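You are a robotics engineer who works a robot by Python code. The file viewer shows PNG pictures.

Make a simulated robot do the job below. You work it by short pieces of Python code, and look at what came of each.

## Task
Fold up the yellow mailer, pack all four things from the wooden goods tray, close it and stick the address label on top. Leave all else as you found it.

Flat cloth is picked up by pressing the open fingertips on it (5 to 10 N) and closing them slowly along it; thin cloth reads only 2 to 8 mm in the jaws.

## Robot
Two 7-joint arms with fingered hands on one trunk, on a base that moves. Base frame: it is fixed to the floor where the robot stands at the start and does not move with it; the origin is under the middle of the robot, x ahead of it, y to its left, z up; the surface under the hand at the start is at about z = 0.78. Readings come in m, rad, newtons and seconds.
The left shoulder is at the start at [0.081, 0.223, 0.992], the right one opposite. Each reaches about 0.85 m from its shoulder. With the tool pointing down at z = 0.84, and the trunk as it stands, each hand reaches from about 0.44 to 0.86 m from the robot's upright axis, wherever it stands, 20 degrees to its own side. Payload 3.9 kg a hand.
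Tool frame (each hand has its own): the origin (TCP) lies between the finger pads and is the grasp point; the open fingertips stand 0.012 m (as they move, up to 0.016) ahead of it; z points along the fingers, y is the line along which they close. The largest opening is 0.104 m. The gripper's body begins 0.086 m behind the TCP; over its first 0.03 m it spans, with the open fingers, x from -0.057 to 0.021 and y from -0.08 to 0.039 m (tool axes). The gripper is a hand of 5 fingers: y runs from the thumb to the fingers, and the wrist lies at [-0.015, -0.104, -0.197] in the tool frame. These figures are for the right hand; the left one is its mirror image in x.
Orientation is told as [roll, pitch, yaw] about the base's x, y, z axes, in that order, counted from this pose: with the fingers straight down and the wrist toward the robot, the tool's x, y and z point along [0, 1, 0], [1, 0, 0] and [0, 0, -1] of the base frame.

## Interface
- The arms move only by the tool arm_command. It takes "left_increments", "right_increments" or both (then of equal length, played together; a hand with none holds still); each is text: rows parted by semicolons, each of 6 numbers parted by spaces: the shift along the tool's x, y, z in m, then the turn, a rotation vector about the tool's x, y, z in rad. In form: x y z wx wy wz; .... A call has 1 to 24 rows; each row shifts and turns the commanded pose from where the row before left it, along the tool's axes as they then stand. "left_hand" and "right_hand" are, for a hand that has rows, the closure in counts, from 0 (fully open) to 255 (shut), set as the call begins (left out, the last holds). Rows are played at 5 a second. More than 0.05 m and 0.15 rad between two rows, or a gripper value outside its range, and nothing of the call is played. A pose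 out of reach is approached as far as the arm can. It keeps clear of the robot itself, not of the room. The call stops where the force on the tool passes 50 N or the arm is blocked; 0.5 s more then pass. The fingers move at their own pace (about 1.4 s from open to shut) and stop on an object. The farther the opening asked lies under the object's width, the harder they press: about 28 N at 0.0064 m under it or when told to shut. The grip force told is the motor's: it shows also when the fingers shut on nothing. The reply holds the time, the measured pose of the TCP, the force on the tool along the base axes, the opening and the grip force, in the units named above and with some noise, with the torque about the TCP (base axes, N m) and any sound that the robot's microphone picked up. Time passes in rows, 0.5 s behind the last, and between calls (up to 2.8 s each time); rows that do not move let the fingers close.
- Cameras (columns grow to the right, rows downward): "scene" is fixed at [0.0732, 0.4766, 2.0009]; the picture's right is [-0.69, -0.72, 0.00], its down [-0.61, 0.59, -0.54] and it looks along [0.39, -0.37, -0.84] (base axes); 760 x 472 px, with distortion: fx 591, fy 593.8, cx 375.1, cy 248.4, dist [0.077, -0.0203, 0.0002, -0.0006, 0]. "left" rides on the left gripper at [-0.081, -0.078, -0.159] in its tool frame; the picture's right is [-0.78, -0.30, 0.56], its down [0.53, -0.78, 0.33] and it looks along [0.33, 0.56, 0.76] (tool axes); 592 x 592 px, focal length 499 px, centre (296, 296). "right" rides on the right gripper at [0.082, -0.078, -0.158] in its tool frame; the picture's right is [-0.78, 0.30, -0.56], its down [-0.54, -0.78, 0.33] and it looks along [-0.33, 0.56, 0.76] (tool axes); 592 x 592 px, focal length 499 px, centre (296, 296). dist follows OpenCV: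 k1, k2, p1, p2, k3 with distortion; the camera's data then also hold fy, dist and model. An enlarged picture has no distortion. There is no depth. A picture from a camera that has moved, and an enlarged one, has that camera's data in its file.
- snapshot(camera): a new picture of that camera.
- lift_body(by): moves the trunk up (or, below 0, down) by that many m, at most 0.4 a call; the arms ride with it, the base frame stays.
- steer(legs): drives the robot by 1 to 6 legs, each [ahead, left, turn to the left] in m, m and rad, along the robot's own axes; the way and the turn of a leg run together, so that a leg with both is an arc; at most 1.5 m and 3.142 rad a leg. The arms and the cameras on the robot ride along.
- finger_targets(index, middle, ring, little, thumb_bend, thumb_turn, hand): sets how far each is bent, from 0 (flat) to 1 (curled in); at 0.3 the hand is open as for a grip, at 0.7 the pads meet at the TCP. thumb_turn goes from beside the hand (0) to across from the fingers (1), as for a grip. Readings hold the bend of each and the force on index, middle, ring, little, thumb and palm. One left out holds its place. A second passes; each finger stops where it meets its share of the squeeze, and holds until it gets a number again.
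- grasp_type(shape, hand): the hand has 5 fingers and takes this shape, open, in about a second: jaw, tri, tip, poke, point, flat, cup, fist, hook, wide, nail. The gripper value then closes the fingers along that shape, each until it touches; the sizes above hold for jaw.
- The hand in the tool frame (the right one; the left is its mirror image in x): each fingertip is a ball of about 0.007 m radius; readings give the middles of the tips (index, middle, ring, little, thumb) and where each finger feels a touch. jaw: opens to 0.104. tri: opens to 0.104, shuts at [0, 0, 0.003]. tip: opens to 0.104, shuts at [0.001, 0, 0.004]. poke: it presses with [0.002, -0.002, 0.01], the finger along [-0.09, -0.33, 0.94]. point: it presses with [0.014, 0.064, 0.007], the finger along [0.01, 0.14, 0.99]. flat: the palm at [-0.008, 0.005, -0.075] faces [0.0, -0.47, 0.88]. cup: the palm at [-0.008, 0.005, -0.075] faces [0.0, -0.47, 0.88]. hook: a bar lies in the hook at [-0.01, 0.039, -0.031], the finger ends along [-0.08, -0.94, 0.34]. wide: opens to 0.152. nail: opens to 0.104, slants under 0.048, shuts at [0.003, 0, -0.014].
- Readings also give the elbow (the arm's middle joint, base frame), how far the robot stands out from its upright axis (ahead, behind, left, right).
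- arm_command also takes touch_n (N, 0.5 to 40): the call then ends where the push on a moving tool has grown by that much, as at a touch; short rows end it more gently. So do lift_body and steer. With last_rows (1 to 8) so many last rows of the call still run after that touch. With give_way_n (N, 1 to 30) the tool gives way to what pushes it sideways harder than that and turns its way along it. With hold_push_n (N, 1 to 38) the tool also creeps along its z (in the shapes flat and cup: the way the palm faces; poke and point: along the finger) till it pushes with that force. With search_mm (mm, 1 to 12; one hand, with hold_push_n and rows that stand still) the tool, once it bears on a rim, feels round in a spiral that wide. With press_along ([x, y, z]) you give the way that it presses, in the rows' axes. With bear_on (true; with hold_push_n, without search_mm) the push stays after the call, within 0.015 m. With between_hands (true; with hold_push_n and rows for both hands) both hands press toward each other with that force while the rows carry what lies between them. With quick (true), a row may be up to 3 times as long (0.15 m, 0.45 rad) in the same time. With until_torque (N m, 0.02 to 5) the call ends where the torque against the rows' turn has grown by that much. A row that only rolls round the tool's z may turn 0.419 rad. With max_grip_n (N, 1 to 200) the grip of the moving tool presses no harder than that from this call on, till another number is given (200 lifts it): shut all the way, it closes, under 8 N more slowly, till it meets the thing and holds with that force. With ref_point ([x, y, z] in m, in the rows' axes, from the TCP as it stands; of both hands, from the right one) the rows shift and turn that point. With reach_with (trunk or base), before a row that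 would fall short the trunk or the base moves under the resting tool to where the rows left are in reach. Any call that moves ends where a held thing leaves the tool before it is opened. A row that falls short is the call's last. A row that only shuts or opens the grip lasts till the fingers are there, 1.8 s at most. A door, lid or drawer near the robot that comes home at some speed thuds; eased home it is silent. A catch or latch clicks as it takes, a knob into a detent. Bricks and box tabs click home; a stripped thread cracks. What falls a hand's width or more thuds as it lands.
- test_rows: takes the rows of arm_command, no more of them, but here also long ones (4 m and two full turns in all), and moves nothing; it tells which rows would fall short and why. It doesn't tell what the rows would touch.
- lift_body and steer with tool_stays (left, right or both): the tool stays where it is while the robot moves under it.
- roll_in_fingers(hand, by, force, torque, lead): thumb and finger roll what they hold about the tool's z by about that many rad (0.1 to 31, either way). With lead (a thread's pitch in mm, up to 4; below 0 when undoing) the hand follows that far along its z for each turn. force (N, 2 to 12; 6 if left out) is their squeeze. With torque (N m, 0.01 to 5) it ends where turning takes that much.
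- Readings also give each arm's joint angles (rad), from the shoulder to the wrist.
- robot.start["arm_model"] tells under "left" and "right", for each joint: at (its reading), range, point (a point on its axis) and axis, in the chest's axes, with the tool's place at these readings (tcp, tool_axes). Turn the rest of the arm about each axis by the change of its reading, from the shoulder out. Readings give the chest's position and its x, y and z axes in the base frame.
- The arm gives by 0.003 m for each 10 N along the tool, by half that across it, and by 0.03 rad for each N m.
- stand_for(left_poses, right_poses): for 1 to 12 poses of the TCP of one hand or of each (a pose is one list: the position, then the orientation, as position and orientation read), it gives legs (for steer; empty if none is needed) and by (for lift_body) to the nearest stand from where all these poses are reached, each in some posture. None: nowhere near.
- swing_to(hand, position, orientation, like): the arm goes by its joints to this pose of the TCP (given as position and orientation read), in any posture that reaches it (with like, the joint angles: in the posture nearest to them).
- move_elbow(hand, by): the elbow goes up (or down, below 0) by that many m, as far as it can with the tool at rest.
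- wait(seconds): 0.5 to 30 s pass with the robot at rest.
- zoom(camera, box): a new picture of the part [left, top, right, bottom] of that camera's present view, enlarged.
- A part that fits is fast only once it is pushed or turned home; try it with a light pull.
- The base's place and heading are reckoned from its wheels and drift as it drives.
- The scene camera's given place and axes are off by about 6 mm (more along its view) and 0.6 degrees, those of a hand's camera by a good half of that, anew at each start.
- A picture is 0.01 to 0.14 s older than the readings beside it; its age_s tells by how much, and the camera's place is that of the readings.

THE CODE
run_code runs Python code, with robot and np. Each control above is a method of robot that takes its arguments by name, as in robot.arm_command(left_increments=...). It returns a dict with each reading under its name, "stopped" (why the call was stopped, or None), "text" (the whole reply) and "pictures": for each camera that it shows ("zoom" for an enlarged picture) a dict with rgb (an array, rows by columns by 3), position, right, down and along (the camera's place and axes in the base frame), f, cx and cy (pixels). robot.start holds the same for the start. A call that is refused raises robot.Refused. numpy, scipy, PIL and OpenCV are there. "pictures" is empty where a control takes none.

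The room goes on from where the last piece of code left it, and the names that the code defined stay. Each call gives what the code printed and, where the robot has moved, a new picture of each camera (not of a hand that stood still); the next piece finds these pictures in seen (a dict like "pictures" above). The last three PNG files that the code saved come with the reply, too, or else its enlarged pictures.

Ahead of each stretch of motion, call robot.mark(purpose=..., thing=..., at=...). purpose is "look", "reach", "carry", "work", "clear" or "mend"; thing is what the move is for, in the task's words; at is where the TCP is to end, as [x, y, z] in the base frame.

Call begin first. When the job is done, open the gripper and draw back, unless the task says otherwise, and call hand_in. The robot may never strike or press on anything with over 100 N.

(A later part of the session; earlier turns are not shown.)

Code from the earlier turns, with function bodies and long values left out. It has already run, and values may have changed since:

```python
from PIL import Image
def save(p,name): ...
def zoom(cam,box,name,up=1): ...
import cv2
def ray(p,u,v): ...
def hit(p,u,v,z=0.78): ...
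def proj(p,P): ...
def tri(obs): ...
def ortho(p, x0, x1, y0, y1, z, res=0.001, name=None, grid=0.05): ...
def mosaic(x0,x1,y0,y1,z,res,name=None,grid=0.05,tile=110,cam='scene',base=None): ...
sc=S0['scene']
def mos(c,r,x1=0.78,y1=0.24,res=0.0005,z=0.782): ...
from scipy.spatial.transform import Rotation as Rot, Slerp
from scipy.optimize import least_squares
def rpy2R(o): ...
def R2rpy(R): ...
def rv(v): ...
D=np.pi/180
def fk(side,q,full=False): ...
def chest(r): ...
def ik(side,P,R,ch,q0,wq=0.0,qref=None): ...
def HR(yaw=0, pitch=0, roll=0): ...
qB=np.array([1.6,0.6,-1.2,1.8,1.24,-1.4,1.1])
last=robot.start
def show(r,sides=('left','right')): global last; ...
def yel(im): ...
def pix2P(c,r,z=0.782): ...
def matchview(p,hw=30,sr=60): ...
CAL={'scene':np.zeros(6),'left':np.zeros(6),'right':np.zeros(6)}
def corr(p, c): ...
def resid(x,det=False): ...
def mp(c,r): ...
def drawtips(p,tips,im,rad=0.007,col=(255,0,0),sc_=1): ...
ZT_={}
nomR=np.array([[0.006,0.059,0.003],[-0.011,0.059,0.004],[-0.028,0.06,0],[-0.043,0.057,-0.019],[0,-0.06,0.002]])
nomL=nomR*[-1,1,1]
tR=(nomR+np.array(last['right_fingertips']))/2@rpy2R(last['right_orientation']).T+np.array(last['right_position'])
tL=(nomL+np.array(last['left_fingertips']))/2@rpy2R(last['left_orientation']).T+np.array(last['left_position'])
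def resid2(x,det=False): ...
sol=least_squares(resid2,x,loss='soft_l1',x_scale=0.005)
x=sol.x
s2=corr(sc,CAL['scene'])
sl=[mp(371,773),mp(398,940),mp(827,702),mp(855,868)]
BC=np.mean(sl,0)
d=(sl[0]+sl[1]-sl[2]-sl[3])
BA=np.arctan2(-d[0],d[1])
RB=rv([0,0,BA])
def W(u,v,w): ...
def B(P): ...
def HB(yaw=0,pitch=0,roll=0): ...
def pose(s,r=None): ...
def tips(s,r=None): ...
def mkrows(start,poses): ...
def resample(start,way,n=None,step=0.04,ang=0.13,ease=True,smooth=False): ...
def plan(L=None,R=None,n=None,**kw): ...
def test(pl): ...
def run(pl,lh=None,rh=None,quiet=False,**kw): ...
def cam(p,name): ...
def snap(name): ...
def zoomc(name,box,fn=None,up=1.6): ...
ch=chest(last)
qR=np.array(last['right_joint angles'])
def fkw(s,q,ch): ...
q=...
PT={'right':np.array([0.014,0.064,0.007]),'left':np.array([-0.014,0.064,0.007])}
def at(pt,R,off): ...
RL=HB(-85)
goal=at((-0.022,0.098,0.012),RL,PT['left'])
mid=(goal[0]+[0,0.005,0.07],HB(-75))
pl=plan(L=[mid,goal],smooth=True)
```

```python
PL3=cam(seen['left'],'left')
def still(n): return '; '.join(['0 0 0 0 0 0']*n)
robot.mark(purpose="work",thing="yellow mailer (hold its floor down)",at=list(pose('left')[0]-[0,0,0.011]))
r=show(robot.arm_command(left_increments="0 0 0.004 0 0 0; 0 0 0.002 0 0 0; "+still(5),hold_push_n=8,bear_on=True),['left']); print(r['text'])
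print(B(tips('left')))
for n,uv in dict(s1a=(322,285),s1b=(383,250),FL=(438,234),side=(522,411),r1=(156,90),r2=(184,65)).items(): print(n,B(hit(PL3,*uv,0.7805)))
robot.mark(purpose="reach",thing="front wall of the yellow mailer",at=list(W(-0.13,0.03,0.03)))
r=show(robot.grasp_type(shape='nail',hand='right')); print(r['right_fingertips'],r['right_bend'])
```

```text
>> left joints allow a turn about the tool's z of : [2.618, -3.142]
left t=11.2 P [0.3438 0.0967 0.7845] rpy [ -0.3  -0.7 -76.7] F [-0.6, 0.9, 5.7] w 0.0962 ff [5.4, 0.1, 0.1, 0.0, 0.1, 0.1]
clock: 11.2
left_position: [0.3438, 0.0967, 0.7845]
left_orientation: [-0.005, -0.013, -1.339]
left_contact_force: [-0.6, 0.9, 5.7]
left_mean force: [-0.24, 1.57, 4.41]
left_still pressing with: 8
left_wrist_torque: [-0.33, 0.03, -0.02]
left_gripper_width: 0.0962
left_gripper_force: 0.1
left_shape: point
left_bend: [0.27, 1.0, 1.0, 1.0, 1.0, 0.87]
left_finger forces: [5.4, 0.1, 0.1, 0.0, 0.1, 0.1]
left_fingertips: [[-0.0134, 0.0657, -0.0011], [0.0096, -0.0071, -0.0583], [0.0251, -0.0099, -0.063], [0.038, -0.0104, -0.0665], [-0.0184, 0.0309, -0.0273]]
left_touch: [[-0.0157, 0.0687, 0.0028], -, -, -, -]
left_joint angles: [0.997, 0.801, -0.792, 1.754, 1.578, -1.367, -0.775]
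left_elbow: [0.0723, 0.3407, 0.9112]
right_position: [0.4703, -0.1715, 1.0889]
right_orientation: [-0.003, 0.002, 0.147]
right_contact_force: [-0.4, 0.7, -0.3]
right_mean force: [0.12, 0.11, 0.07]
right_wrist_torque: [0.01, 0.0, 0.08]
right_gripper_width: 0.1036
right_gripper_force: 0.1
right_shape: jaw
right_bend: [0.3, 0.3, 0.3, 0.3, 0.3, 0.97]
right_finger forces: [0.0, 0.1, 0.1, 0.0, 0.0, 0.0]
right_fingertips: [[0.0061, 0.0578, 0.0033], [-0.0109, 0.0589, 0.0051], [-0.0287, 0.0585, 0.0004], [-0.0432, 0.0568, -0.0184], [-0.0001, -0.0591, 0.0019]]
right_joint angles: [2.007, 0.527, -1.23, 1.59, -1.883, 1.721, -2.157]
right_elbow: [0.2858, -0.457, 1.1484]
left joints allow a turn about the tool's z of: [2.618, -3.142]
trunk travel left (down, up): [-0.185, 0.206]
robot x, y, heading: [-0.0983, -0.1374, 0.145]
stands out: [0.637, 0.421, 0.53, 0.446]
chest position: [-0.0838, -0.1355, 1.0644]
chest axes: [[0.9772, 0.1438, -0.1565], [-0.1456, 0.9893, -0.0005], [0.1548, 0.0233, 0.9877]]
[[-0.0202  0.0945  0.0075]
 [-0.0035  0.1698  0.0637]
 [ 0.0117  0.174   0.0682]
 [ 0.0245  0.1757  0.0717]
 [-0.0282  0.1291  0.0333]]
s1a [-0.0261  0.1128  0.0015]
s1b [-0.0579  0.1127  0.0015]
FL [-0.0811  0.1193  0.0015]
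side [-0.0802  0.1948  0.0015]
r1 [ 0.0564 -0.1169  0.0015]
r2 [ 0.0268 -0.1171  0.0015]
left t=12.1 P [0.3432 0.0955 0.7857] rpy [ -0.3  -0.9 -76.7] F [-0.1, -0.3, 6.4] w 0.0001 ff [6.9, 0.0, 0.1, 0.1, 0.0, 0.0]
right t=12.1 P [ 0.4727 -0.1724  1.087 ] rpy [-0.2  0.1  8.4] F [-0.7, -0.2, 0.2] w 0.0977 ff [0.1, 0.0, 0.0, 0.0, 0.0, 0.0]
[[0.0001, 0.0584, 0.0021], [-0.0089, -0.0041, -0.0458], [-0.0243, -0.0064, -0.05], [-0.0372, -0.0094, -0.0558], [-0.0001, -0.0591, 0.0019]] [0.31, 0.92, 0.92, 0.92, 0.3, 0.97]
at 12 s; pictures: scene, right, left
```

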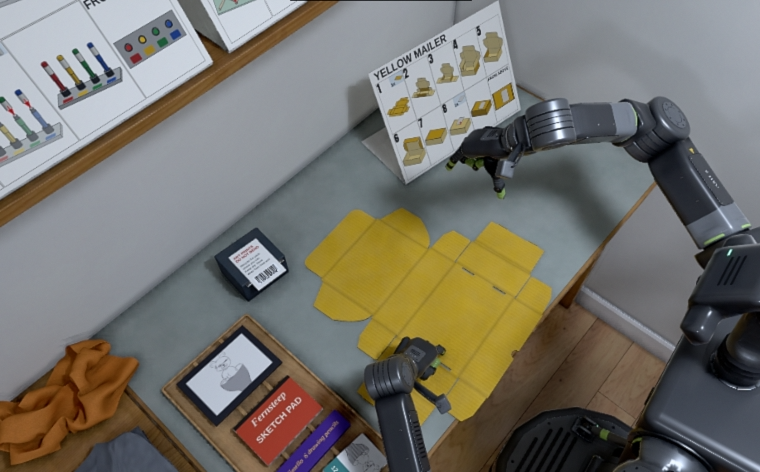

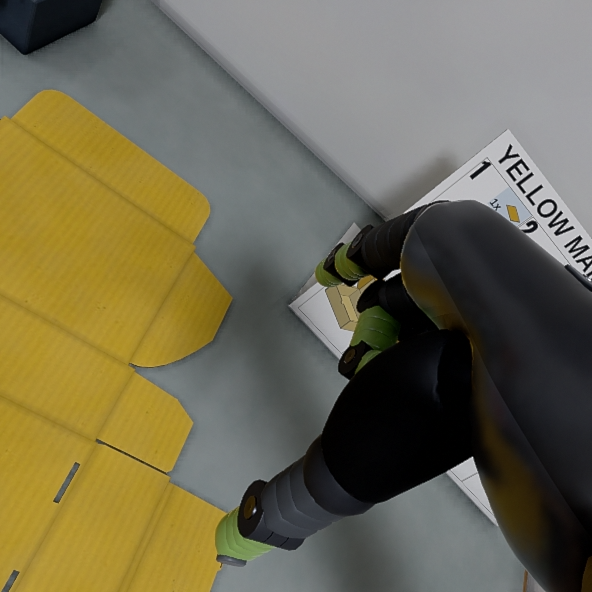

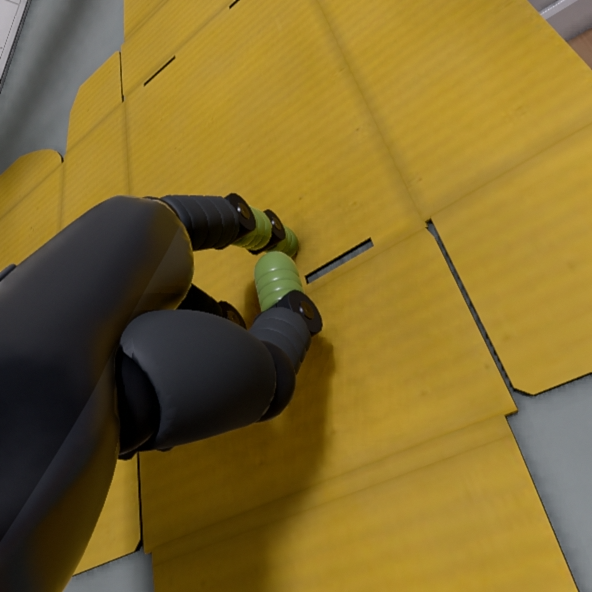

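```python
ch=chest(last); qR=np.array(last['right_joint angles'])
Pg,Rg=W(-0.09,-0.02,0.13),HB(20,10)
q,e,m,pts=ik('right',Pg,Rg,ch,qB,wq=0.3); print(e,m.min(),q,B(pts[3]))
try:
    r=show(robot.swing_to(hand='right',position=list(Pg),orientation=list(R2rpy(Rg)),like=list(q))); print(r['right_joint angles'],r['right_elbow'])
except robot.Refused as ex: print('refused',ex)
```

```text
2.2448513823378373e-14 0.11253351904650088 [ 1.7647  0.5121 -1.4965  2.4007  0.8433 -1.5779  1.5252] [-0.1365 -0.3739  0.2927]
left t=19.6 P [0.3429 0.0946 0.786 ] rpy [ -0.2  -1.3 -76.8] F [-0.2, -2.7, 7.1] w 0.0001 ff [8.0, 0.0, 0.0, 0.1, 0.0, 0.0]
right t=19.6 P [ 0.2939 -0.093   0.9095] rpy [ 0.  -9.8 28.2] F [-0.2, 0.3, 0.4] w 0.0977 ff [0.1, 0.0, 0.0, 0.1, 0.0, 0.0]
[1.796, 0.515, -1.531, 2.405, 0.848, -1.555, 1.55] [0.299, -0.4532, 1.0826]
at 20 s; pictures: scene, right
```

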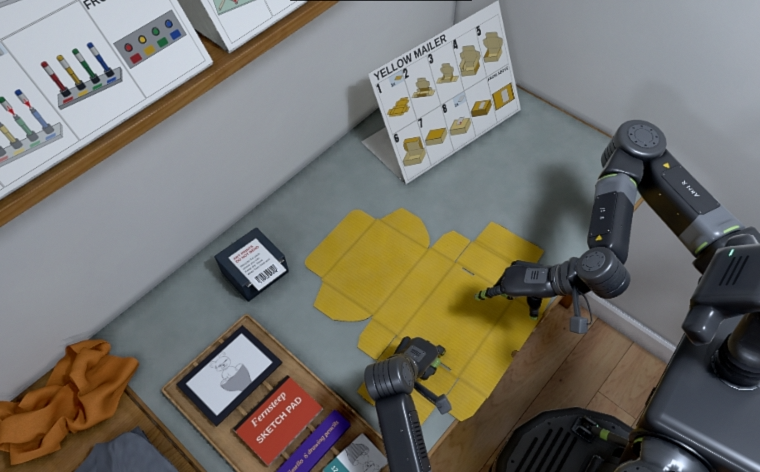

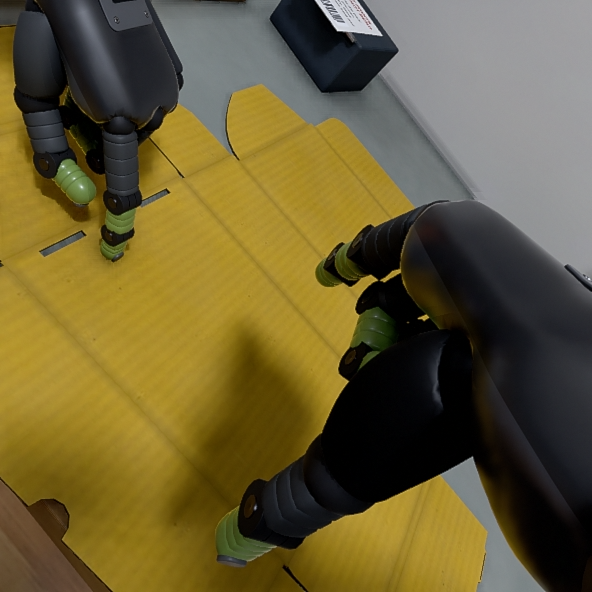

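```python
pr=zoomc('right',[0,440,152,592],'z1.png',1.5)
p=cam(seen['right'],'right')
for n,uv in dict(e0=(0,476),notchL=(28,505),notchR=(62,541),e1=(112,591),s1a=(42,254),s1b=(84,234)).items(): print(n,B(hit(p,*uv,0.7805)))
Rg=HB(15,20)
pl=plan(R=[(W(-0.145,0.02,0.04),Rg)]); t=test(pl)
r=run(pl,rh=157); print(r['right_fingertips'],r['right_bend']); print(B(tips('right')))
u,v=proj(s2,pose('right')[0])[0]; zoomc('scene',[u-45,v-35,u+45,v+25],'z2.png')
```

```text
e0 [-0.1514  0.0307  0.0015]
notchL [-0.1516  0.0121  0.0015]
notchR [-0.152  -0.0112  0.0015]
e1 [-0.1518 -0.045   0.0015]
s1a [-0.0575  0.1149  0.0015]
s1b [-0.0259  0.1143  0.0015]
every row is in reach
right fingertips at the last pose, as now bent (base frame): [[0.283, -0.041, 0.837], [0.218, -0.079, 0.861], [0.218, -0.096, 0.868], [0.22, -0.107, 0.874], [0.182, -0.084, 0.796]]
  >> right joints allow a turn about the tool's z of : [0.698, -2.793]
right t=23.9 P [ 0.234  -0.0607  0.8198] rpy [ -0.3 -20.3  23.3] F [1.0, 0.0, -0.6] w 0.0385 ff [0.0, 0.1, 0.0, 0.0, 0.0, 0.0]
   right B [-0.1439  0.0211  0.0408] err mm [0.9 1.3 0.8] deg 0.4 q [ 1.57  0.18 -1.89  2.46  0.3  -1.92  1.93] elbow [0.3115, -0.3452, 1.0054]
[[0.0024, 0.024, -0.015], [-0.0086, -0.0036, -0.0488], [-0.0254, -0.0078, -0.0563], [-0.0371, -0.0081, -0.062], [0.0009, -0.0283, -0.0139]] [0.7, 0.94, 0.96, 0.96, 0.41, 1.0]
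[[-0.1278  0.028   0.0632]
 [-0.1614  0.0078  0.0854]
 [-0.1634 -0.0101  0.091 ]
 [-0.1626 -0.022   0.0963]
 [-0.1745  0.0139  0.044 ]]
at 24 s; pictures: scene, right, z1.png, z2.png
```

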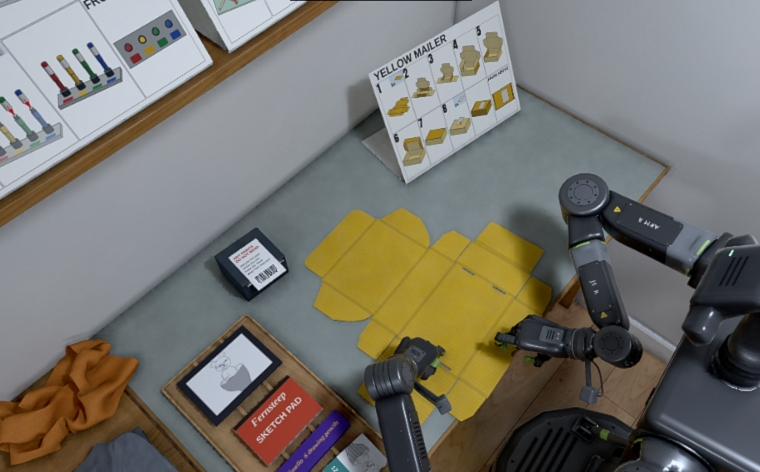

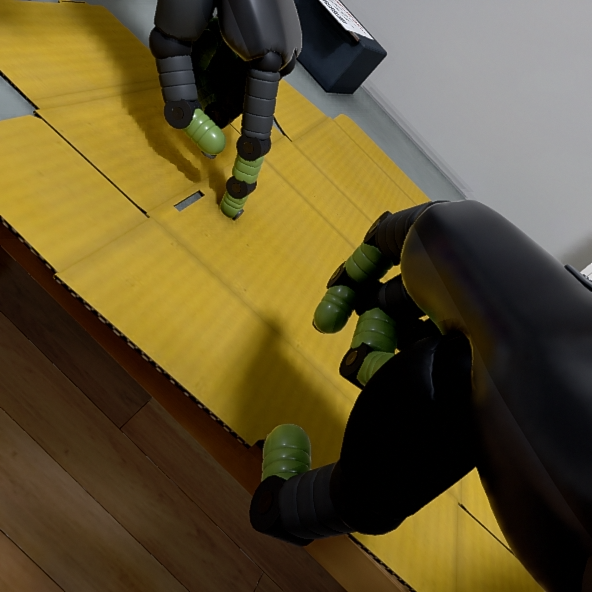

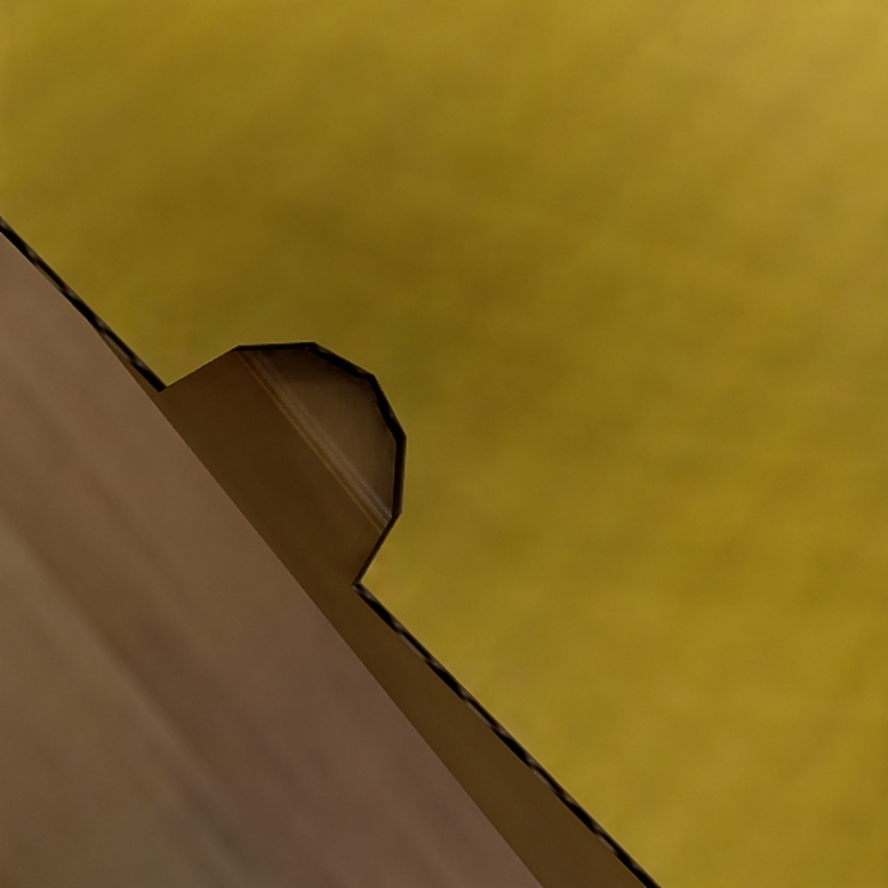

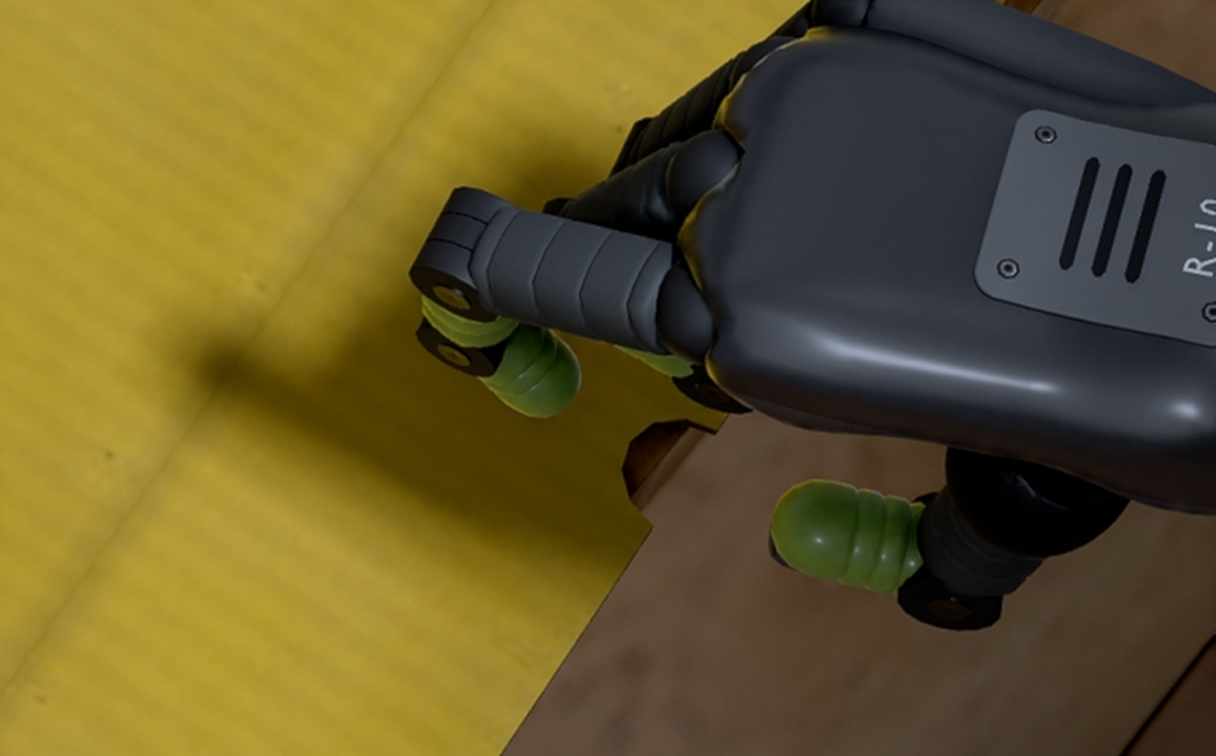

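```python
ZZ=zoomc('scene',[u-45,v-35,u+45,v+25]); pr=cam(seen['right'],'right')
Pp,Rp=pose('right')
for n,a,b in [('thumb tip',(812,522),(287,447)),('thumb IP side',(950,607),(262,517)),('index tip',(545,383),(331,317))]:
    P,e=tri([(ZZ,a[0]/1.6,a[1]/1.6),(pr,*b)]); print(n,Rp.T@(P-Pp),e)
TH=np.array([0.0005,-0.0275,-0.0142]); IX=np.array([0.002,0.0245,-0.0148])
def front_pt(th,r,v,off=0.009):
    t=th*D; return (-0.080-r*np.cos(t)-off*np.sin(t), v, 0.0015+r*np.sin(t)-off*np.cos(t))
Rg=HB(22,20)
way=[at((-0.168,0.035,0.012),Rg,TH),at((-0.166,0.04,-0.005),Rg,TH),at((-0.1545,0.041,-0.005),Rg,TH)]
way+=[at(front_pt(th,r_,0.041),Rg,TH) for th,r_ in [(6,0.072),(12,0.069),(20,0.066),(30,0.064),(40,0.063)]]
pl=plan(R=way,step=0.008); print(len(pl['right'])); t=test(pl)
robot.mark(purpose="work",thing="front wall of the yellow mailer (fold up)",at=list(way[-1][0]))
r=run(pl,touch_n=8); print(B(tips('right')))
u,v=proj(s2,W(-0.1,0,0))[0]; zoomc('scene',[u-100,v-80,u+100,v+70],'z2.png')
```

```text
thumb tip [ 0.0006 -0.0307 -0.0111] [0.0005572479590872861, 0.0005572479590872681]
thumb IP side [ 0.0045 -0.0556 -0.0163] [0.0001792183537710657, 0.00017921835377097064]
index tip [ 0.0031  0.0225 -0.0153] [7.494239250184517e-05, 7.49423925017544e-05]
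16
every row is in reach
right fingertips at the last pose, as now bent (base frame): [[0.281, -0.016, 0.831], [0.254, -0.044, 0.852], [0.257, -0.061, 0.859], [0.261, -0.073, 0.864], [0.239, -0.041, 0.812]]
  >> right joints allow a turn about the tool's z of : [1.047, -2.793]
right t=28.9 P [ 0.2637 -0.0267  0.8069] rpy [  0.3 -19.8  30.4] F [-4.5, -1.4, -3.0] w 0.0411 ff [0.1, 0.0, 0.0, 0.0, 4.6, 0.0]
   right B [-0.1096  0.0505  0.0279] err mm [-4.  -2.1 -3.3] deg 0.4 q [ 1.61  0.23 -1.91  2.32  0.27 -1.62  1.83] elbow [0.3089, -0.3606, 1.0164]
[[-0.0914  0.0609  0.0495]
 [-0.1242  0.0349  0.0713]
 [-0.1233  0.0178  0.077 ]
 [-0.1215  0.0047  0.0818]
 [-0.1397  0.0416  0.032 ]]
at 29 s; pictures: scene, right, left, z2.png
```

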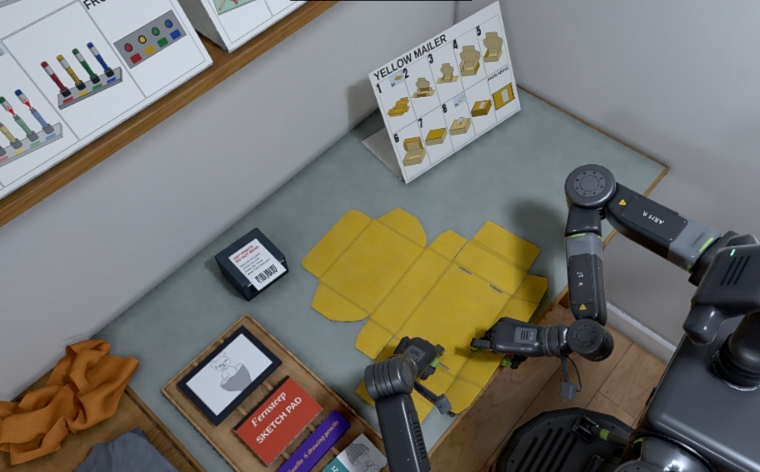

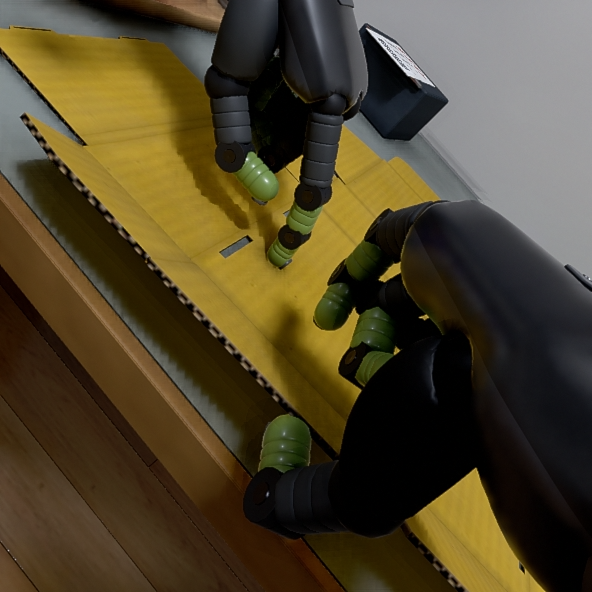

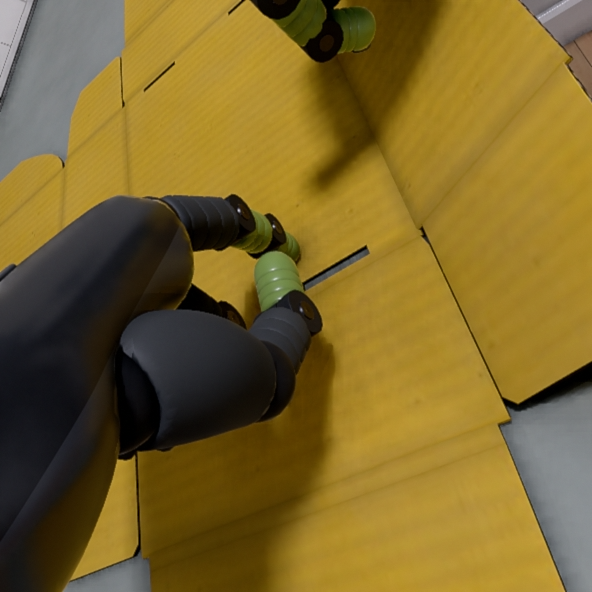

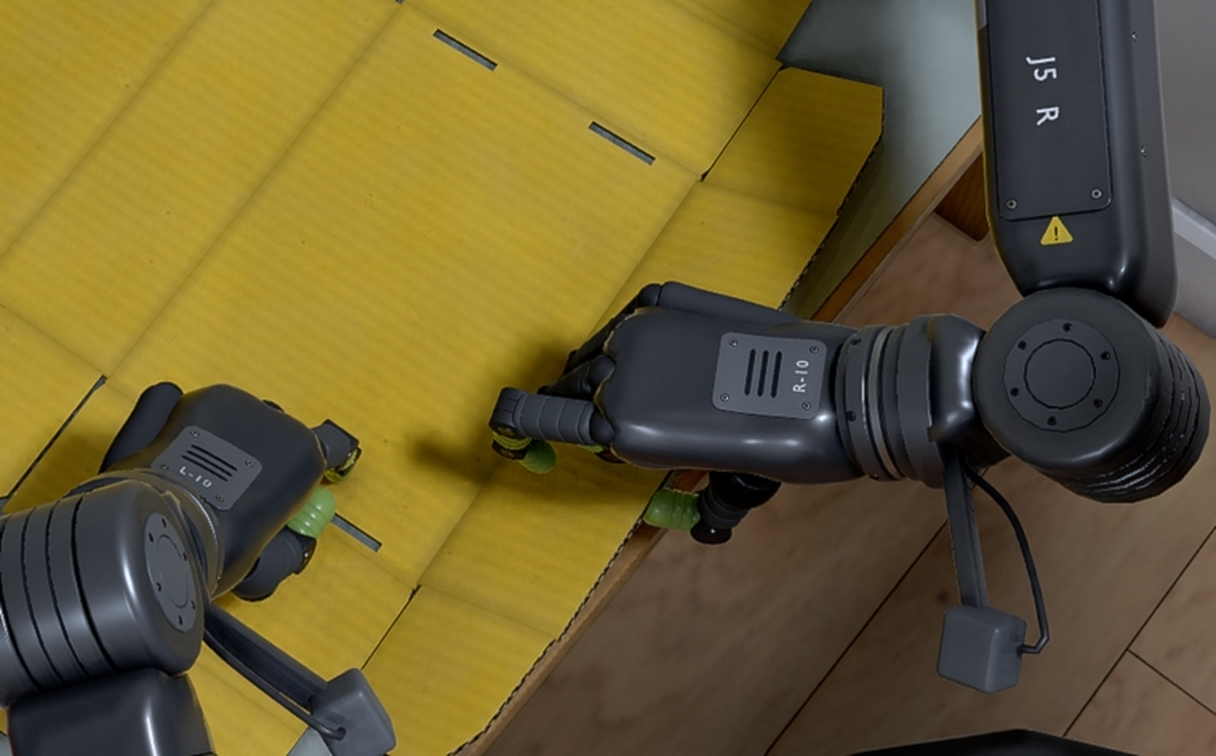

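```python
print(last['text'])
# panel model: floor frame (u,v,w), w=0 is the table; hinges on the top face
T_=0.0015
def hinge(p,a,ang):
    M=np.eye(4); R=rv(np.array(a,float)*ang*D); M[:3,:3]=R; p=np.array([p[0],p[1],T_]); M[:3,3]=p-R@p; return M
PAN={}
def addp(n,parent,p,a,poly): PAN[n]=dict(parent=parent,p=p,a=a,poly=np.array([[x_,y_,T_] for x_,y_ in poly]))
addp('floor',None,None,None,[(-.08,-.12),(-.08,.12),(.08,.12),(.08,-.12)])
addp('front','floor',(-.08,0),(0,1,0),[(-.08,-.118),(-.152,-.118),(-.152,-.011),(-.143,-.005),(-.143,.005),(-.152,.011),(-.152,.118),(-.08,.118)])
addp('back','floor',(.08,0),(0,-1,0),[(.08,-.118),(.153,-.118),(.153,.118),(.08,.118)])
addp('lid','back',(.153,0),(0,-1,0),[(.153,-.111),(.3077,-.111),(.3077,.111),(.153,.111)])
addp('tuck','lid',(.3077,0),(0,-1,0),[(.3077,-.1055),(.358,-.1055),(.37,-.1),(.3755,-.088),(.3755,.088),(.37,.1),(.358,.1055),(.3077,.1055)])
for S,g in (('L',1),('R',-1)):
    addp('ef'+S,'front',(0,g*.118),(g,0,0),[(-.0825,g*.118),(-.0825,g*.189),(-.085,g*.1926),(-.1345,g*.1926),(-.147,g*.1686),(-.150,g*.118)])
    addp('eb'+S,'back',(0,g*.118),(g,0,0),[(.0825,g*.118),(.0825,g*.189),(.085,g*.1926),(.1345,g*.1926),(.147,g*.1686),(.150,g*.118)])
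    addp('dust'+S,'lid',(0,g*.111),(g,0,0),[(.155,g*.111),(.157,g*.12),(.165,g*.132),(.178,g*.145),(.197,g*.16),(.2208,g*.174),(.2784,g*.174),(.301,g*.111)])
    addp('side'+S,'floor',(0,g*.12),(g,0,0),[(-.0803,g*.12),(-.0803,g*.195),(.0803,g*.195),(.0803,g*.12)])
    addp('strip'+S,'side'+S,(0,g*.195),(g,0,0),[(-.0767,g*.195),(-.0765,g*.2013),(.0765,g*.2013),(.0767,g*.195)])
    addp('inner'+S,'strip'+S,(0,g*.2013),(g,0,0),[(-.0765,g*.2013),(-.0733,g*.2723),(-.057,g*.2723),(-.055,g*.2753),(-.029,g*.2753),(-.027,g*.2723),(.027,g*.2723),(.029,g*.2753),(.055,g*.2753),(.057,g*.2723),(.0733,g*.2723),(.0765,g*.2013)])
SLOT=[np.array([[a*.0265,g*.1127,T_],[a*.058,g*.1127,T_],[a*.058,g*.117,T_],[a*.0265,g*.117,T_]]) for a in(1,-1) for g in (1,-1)]
ST={n:0. for n in PAN if n!='floor'}; ST.update(x=BC[0],y=BC[1],a=BA/D,z=0.779,tu=0.,tv=0.)
def frames(st):
    F={}; M=np.eye(4); M[:3,:3]=rv([0,0,st['a']*D])@rv([st['tu']*D,st['tv']*D,0]); M[:3,3]=[st['x'],st['y'],st['z']]; F['floor']=M
    for n,p in PAN.items():
        if p['parent']: F[n]=F[p['parent']]@hinge(p['p'],p['a'],st[n])
    return F
def pw(F,n,pt):
    pt=np.array(pt,float)
    if pt.shape[-1]==2: pt=np.concatenate([pt,np.full(pt.shape[:-1]+(1,),T_)],-1)
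    return pt@F[n][:3,:3].T+F[n][:3,3]
def overlay(p,st,fn=None,up=1.6,extra=None):
    im=np.array(Image.fromarray(np.asarray(p['rgb']).astype(np.uint8)).resize((int(p['rgb'].shape[1]*up),int(p['rgb'].shape[0]*up)),Image.LANCZOS))
    F=frames(st); polys=[pw(F,n,q['poly']) for n,q in PAN.items()]+[pw(F,'floor',s) for s in SLOT]+(extra or [])
    for P in polys:
        for a,b in zip(P,np.roll(P,-1,0)):
            seg=np.linspace(a,b,8); seg=seg[(seg-p['position'])@p['along']>0.03]
            if len(seg)<2: continue
            uv=((proj(p,seg)+0.0)*up*16).astype(np.int32)
            if np.abs(uv).max()<2e5: cv2.polylines(im,[uv],False,(255,0,255),1,cv2.LINE_AA,4)
    if fn: Image.fromarray(im).save(fn)
    return im
def fit(obs,keys,st=None,verbose=True):
    st=dict(st or ST)
    def f(x):
        s=dict(st); s.update(zip(keys,x)); F=frames(s); R=[]
        for p,n,pt,uv in obs:
            P=pw(F,n,pt); dep=(P-p['position'])@p['along']
            R+=list((proj(p,P)[0]-np.array(uv))*dep/p['f']*1000)
        return np.array(R)
    s=least_squares(f,[st[k] for k in keys],x_scale=[0.001 if k in 'xyz' else 1 for k in keys]); st.update(zip(keys,map(float,s.x)))
    if verbose: print({k:round(st[k],4) for k in keys},'res mm',s.fun.round(1))
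    return st
def setB():
    global BC,RB,BA
    BC=np.array([ST['x'],ST['y'],0.779]); BA=ST['a']*D; RB=rv([0,0,BA])
pl_,pr=cam(seen['left'],'left'),cam(seen['right'],'right')
zs=zoomc('scene',[u-100,v-80,u+100,v+70])
obs=[(pl_,'floor',(-.058,.115),(367,249)),(pl_,'floor',(-.08,.12),(422,230)),(pl_,'sideL',(-.0803,.195),(511,420)),(pl_,'floor',(.058,-.115),(145,90)),(pl_,'floor',(.0265,-.115),(174,64)),(pl_,'front',(-.152,.118),(571,58)),
(zs,'floor',(.042,-.115),(465/1.6,50/1.6)),(zs,'floor',(-.042,-.115),(621/1.6,143/1.6)),(zs,'floor',(-.08,.12),(417/1.6,588/1.6)),(zs,'floor',(.08,.12),(104/1.6,377/1.6)),(zs,'front',(-.152,-.118),(840/1.6,213/1.6)),(zs,'front',(-.152,.118),(556/1.6,640/1.6)),(pr,'efL',(-.1345,.1926),(22,115))]
ST=fit(obs,['x','y','a','front']); print(B([ST['x'],ST['y'],0.779]))
overlay(pr,ST,'z1.png'); overlay(zs,ST,'z2.png'); zoomc('right',[220,360,380,520],'z3.png')
```

```text
clock: 28.9
left_position: [0.3439, 0.0954, 0.7876]
left_orientation: [0.001, -0.019, -1.331]
left_contact_force: [3.6, -0.2, 7.7]
left_still pressing with: 8
left_wrist_torque: [-0.51, -0.03, 0.21]
left_gripper_width: 0.0961
left_gripper_force: 0.2
left_shape: point
left_bend: [0.3, 1.0, 1.0, 1.0, 1.0, 0.87]
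left_finger forces: [7.6, 0.0, 0.0, 0.0, 0.0, 0.0]
left_fingertips: [[-0.0135, 0.0611, 0.0], [0.0096, -0.0071, -0.0583], [0.0251, -0.0099, -0.063], [0.038, -0.0104, -0.0665], [-0.0184, 0.0309, -0.0273]]
left_touch: [[-0.0159, 0.0654, 0.0047], -, -, -, -]
left_joint angles: [0.988, 0.801, -0.789, 1.751, 1.574, -1.354, -0.775]
left_elbow: [0.0719, 0.3385, 0.9109]
right_position: [0.2637, -0.0267, 0.8069]
right_orientation: [0.005, -0.346, 0.53]
right_contact_force: [-4.5, -1.4, -3.0]
right_wrist_torque: [0.05, -0.08, -0.01]
right_gripper_width: 0.0411
right_gripper_force: 0.1
right_shape: nail
right_bend: [0.65, 0.93, 0.95, 0.96, 0.43, 1.0]
right_finger forces: [0.1, 0.0, 0.0, 0.0, 4.6, 0.0]
right_fingertips: [[0.0028, 0.0269, -0.0132], [-0.0088, -0.0035, -0.0474], [-0.0249, -0.0068, -0.0548], [-0.0377, -0.0083, -0.0605], [0.0031, -0.028, -0.0144]]
right_touch: [-, -, -, -, [0.0013, -0.024, -0.0187]]
right_joint angles: [1.609, 0.227, -1.909, 2.323, 0.267, -1.623, 1.834]
right_elbow: [0.3089, -0.3606, 1.0164]
right joints allow a turn about the tool's z of: [1.047, -2.793]
trunk travel left (down, up): [-0.185, 0.206]
robot x, y, heading: [-0.0983, -0.1374, 0.145]
stands out: [0.539, 0.42, 0.53, 0.353]
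chest position: [-0.0857, -0.1354, 1.067]
chest axes: [[0.9778, 0.1438, -0.1525], [-0.1457, 0.9893, -0.0008], [0.1508, 0.023, 0.9883]]
{'x': 0.3845, 'y': -0.0592, 'a': 8.8485, 'front': 30.461} res mm [ 1.3  1.8  0.4  1.9  0.2  0.2 -0.4  1.9  0.3  1.  -0.3  0.8  1.1 -0.8  1.4 -0.7  0.2 -0.8  1.6  0.8  0.1  0.9  1.4 -1.1  1.4  0.4]
[0.0053 0.001  0.    ]
at 29 s; pictures: z1.png, z2.png, z3.png
```

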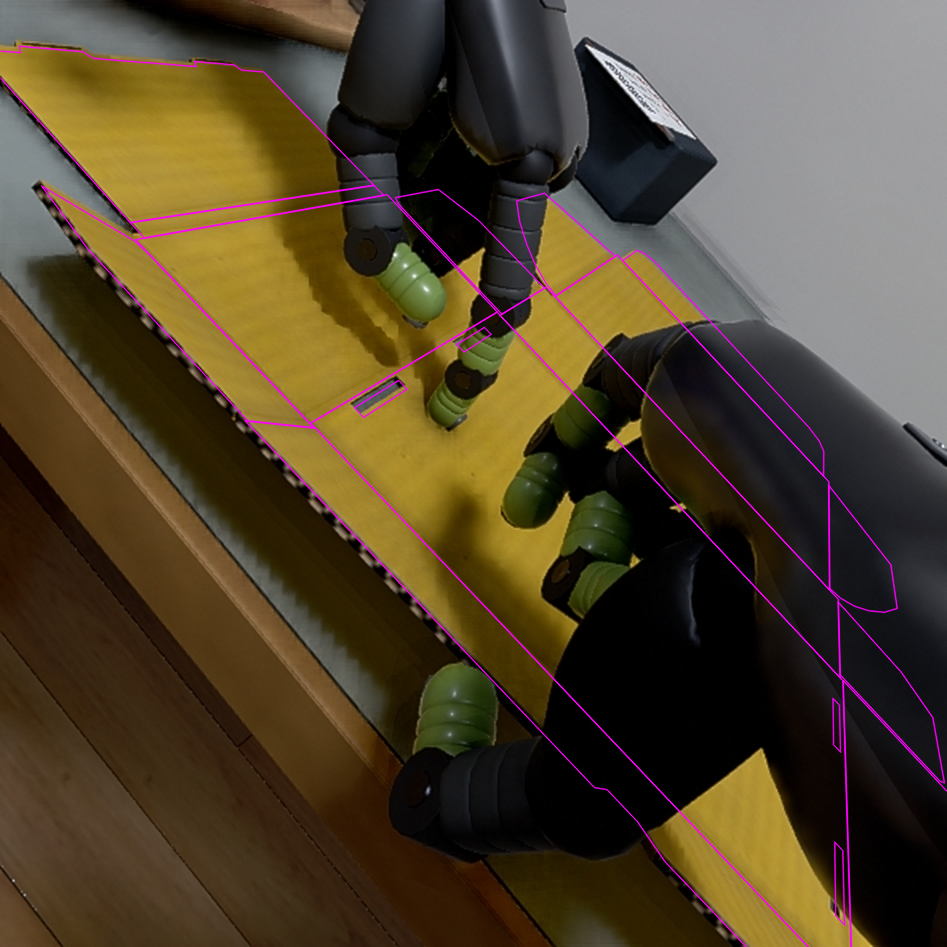

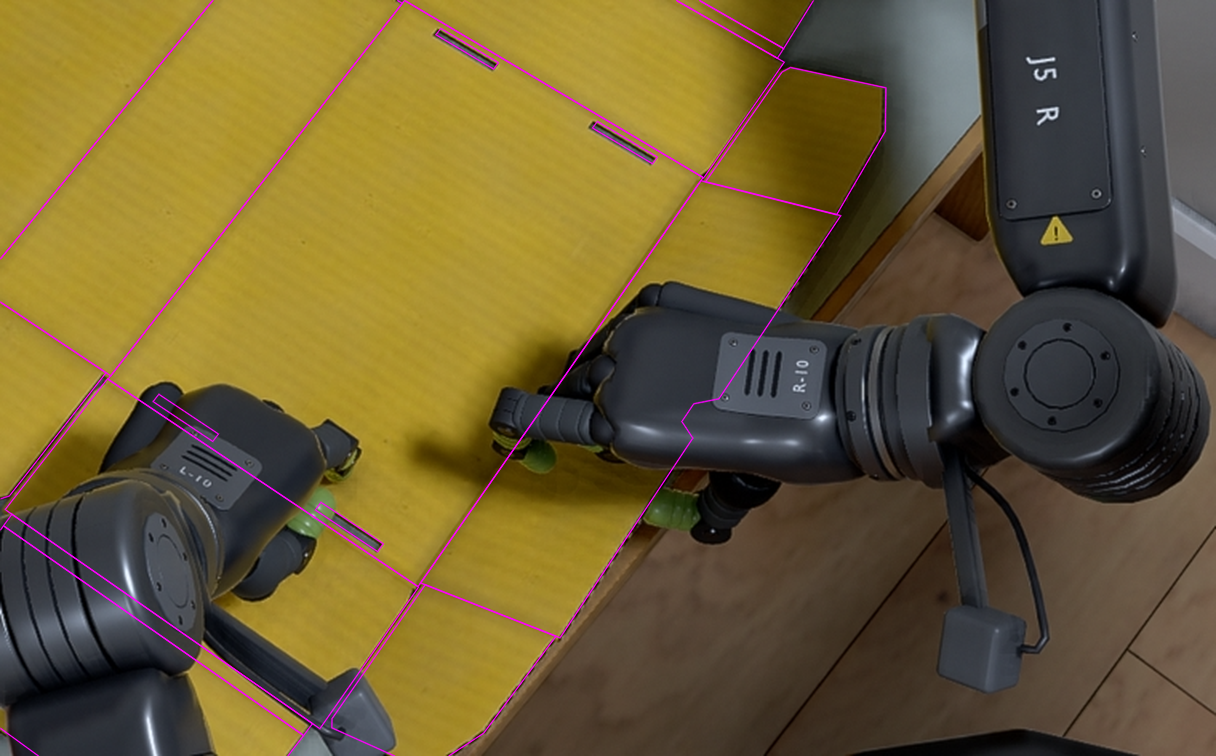

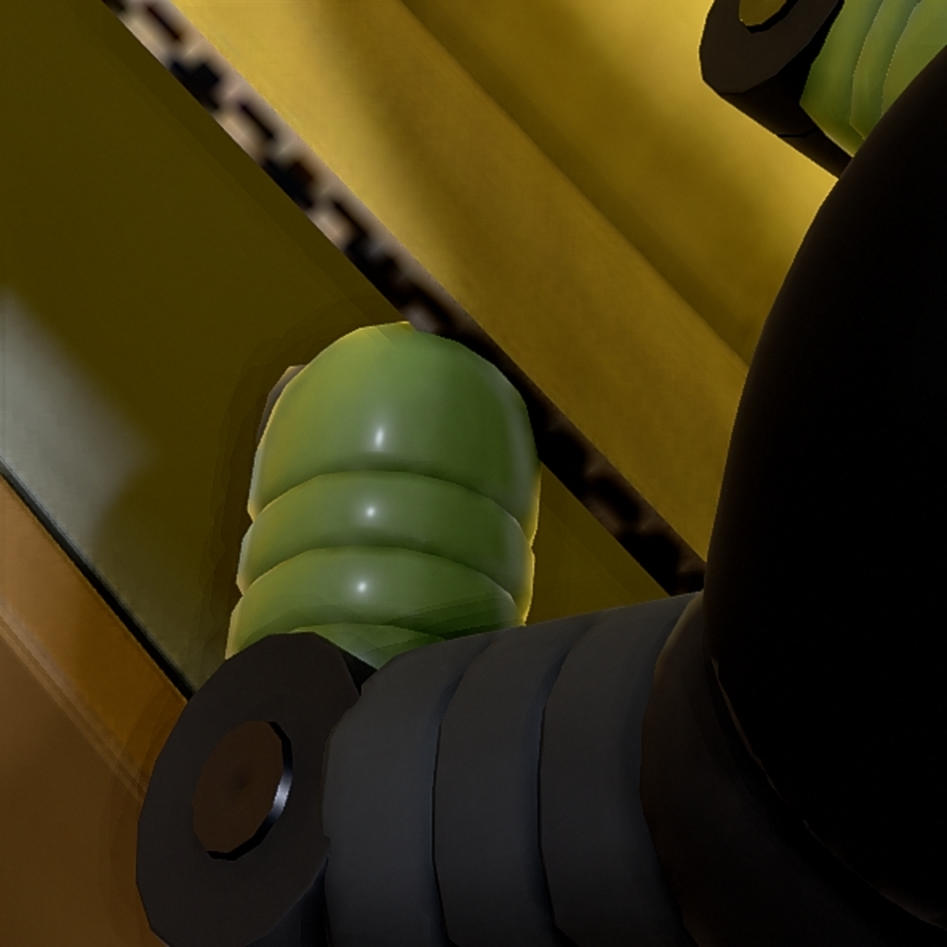

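```python
setB()
def fB(s,r=None):
    r=r or last; return (np.array(r.get(s+'_mean force',r[s+'_contact_force']))@RB).round(1)
def fr(th): return 0.0716-0.0075*(th-30)*D
for a,b in ((35,60),(65,90)):
    way=[at(front_pt(th,fr(th),0.040),HB(22,20),TH) for th in np.arange(a+5,b+1,5)]
    pl=plan(R=way,step=0.008,ease=False)
    r=run(pl,touch_n=8); print('thumb',B(tips('right'))[4],'F',fB('right'),'L',fB('left'),B(tips('left'))[0],r['left_finger forces'][0],r['right_touch'])
    if r['stopped']: break
u,v=proj(s2,W(-0.03,0,0))[0]; zs=zoomc('scene',[u-100,v-70,u+100,v+70]); ST['front']=90; overlay(zs,ST,'z2.png')
```

```text
>> right joints allow a turn about the tool's z of : [1.222, -2.618]
right t=30.7 P [ 0.2862 -0.023   0.8304] rpy [ -0.3 -19.9  31.1] F [-3.5, -2.7, -2.0] w 0.0411 ff [0.0, 0.0, 0.0, 0.1, 4.2, 0.0]
   right B [-0.0916  0.0508  0.0514] err mm [ 1.4  0.  -0.3] deg 0.4 q [ 1.68  0.26 -1.85  2.3   0.36 -1.55  1.78] elbow [0.3121, -0.3743, 1.0426]
thumb [-0.1224  0.0431  0.0572] F [-3.9 -2.1 -2. ] L [2.7 1.4 8.3] [-0.0243  0.0967  0.0096] 7.7 [None, None, None, None, [0.0022, -0.0219, -0.0177]]
  >> right joints allow a turn about the tool's z of : [1.396, -2.793]
right t=32.5 P [ 0.3174 -0.0183  0.8421] rpy [  0.3 -20.1  30.5] F [-2.7, -2.0, 0.1] w 0.0411 ff [0.0, 0.0, 0.0, 0.0, 3.9, 0.0]
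   right B [-0.06    0.0507  0.0631] err mm [ 0.4 -0.3  1.8] deg 0.4 q [ 1.71  0.3  -1.82  2.23  0.39 -1.45  1.73] elbow [0.3139, -0.3841, 1.0503]
thumb [-0.0912  0.0441  0.0689] F [-3.  -1.6  0.1] L [1.9 1.8 8.1] [-0.0235  0.0961  0.0092] 7.9 [None, None, None, None, [0.0019, -0.0227, -0.0082]]
at 33 s; pictures: scene, right, left, z2.png
```

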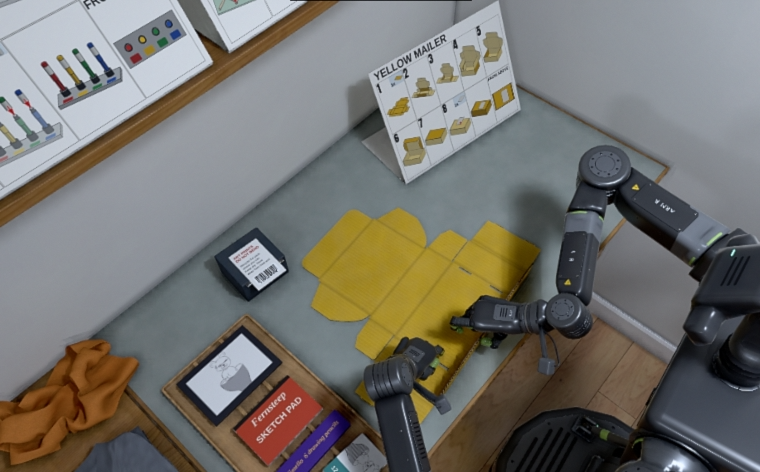

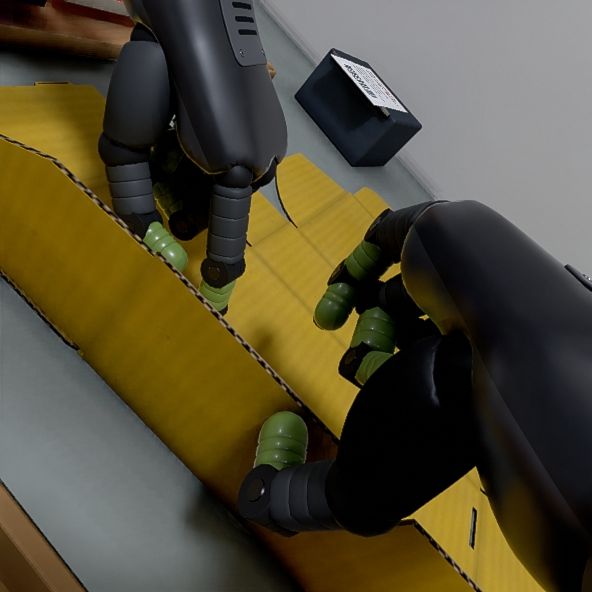

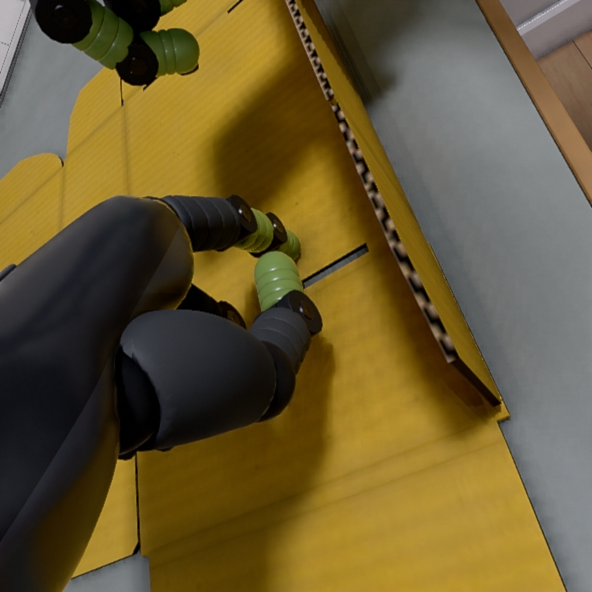

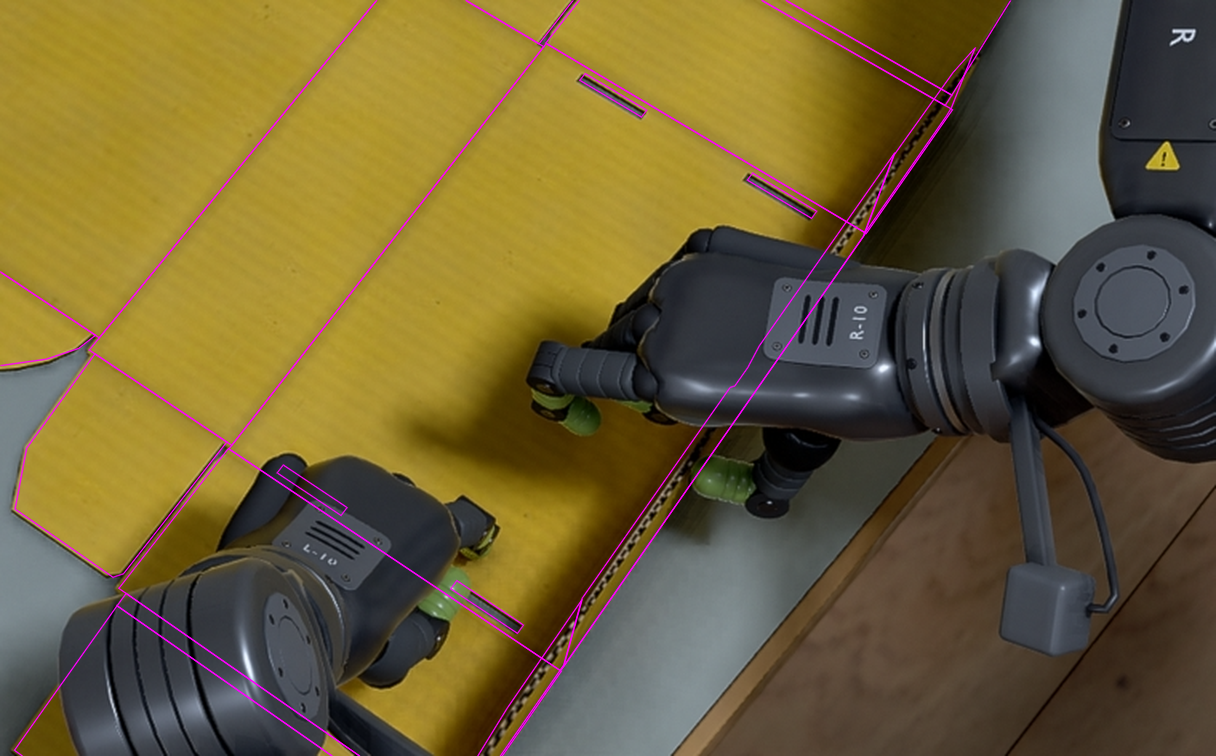

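```python
way=[at(front_pt(th,fr(th),0.043),HB(22,20),TH) for th in (97,104,110)]
r=run(plan(R=way,step=0.008,ease=False),touch_n=8); print('thumb',B(tips('right'))[4],'F',fB('right'),r['right_finger forces'])
pa=snap('left'); pb=zoomc('scene',[u-100,v-70,u+100,v+70])
robot.mark(purpose="clear",thing="front wall of the yellow mailer",at=list(at(front_pt(80,0.068,0.040),HB(22,20),TH)[0]))
way=[at(front_pt(th,fr(th)+0.001,0.042),HB(22,20),TH) for th in (100,90,80)]
r=run(plan(R=way,step=0.012,ease=False)); print('thumb',B(tips('right'))[4],'F',fB('right'),r['right_finger forces'])
s=dict(ST); s['front']=110; overlay(pa,s,'z1.png'); s['front']=90; pc=snap('left'); overlay(pc,s,'z2.png')
```

```text
>> right joints allow a turn about the tool's z of : [1.571, -2.793]
right t=34.0 P [ 0.3392 -0.0091  0.8378] rpy [  0.3 -19.9  30.9] F [-3.4, 0.6, 0.1] w 0.0404 ff [0.0, 0.1, 0.0, 0.0, 3.1, 0.0]
   right B [-0.0371  0.0564  0.0588] err mm [1.4 2.6 0.7] deg 0.3 q [ 1.73  0.31 -1.83  2.16  0.4  -1.37  1.71] elbow [0.3125, -0.3857, 1.0557]
thumb [-0.0684  0.0497  0.0631] F [-3.3  1.1  0.1] [0.0, 0.1, 0.0, 0.0, 3.1, 0.0]
  >> right joints allow a turn about the tool's z of : [1.396, -2.618]
right t=35.1 P [ 0.3062 -0.0189  0.8404] rpy [ -0.1 -20.2  30.7] F [-1.5, 0.2, -0.2] w 0.0404 ff [0.1, 0.1, 0.1, 0.0, 1.1, 0.0]
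   right B [-0.0712  0.0518  0.0614] err mm [ 0.7 -1.1  0.3] deg 0.3 q [ 1.71  0.28 -1.83  2.26  0.39 -1.5   1.75] elbow [0.3165, -0.378, 1.0493]
thumb [-0.1022  0.0418  0.066 ] F [-1.5  0.4 -0.2] [0.1, 0.1, 0.1, 0.0, 1.1, 0.0]
at 35 s; pictures: scene, right, left, z1.png, z2.png
```

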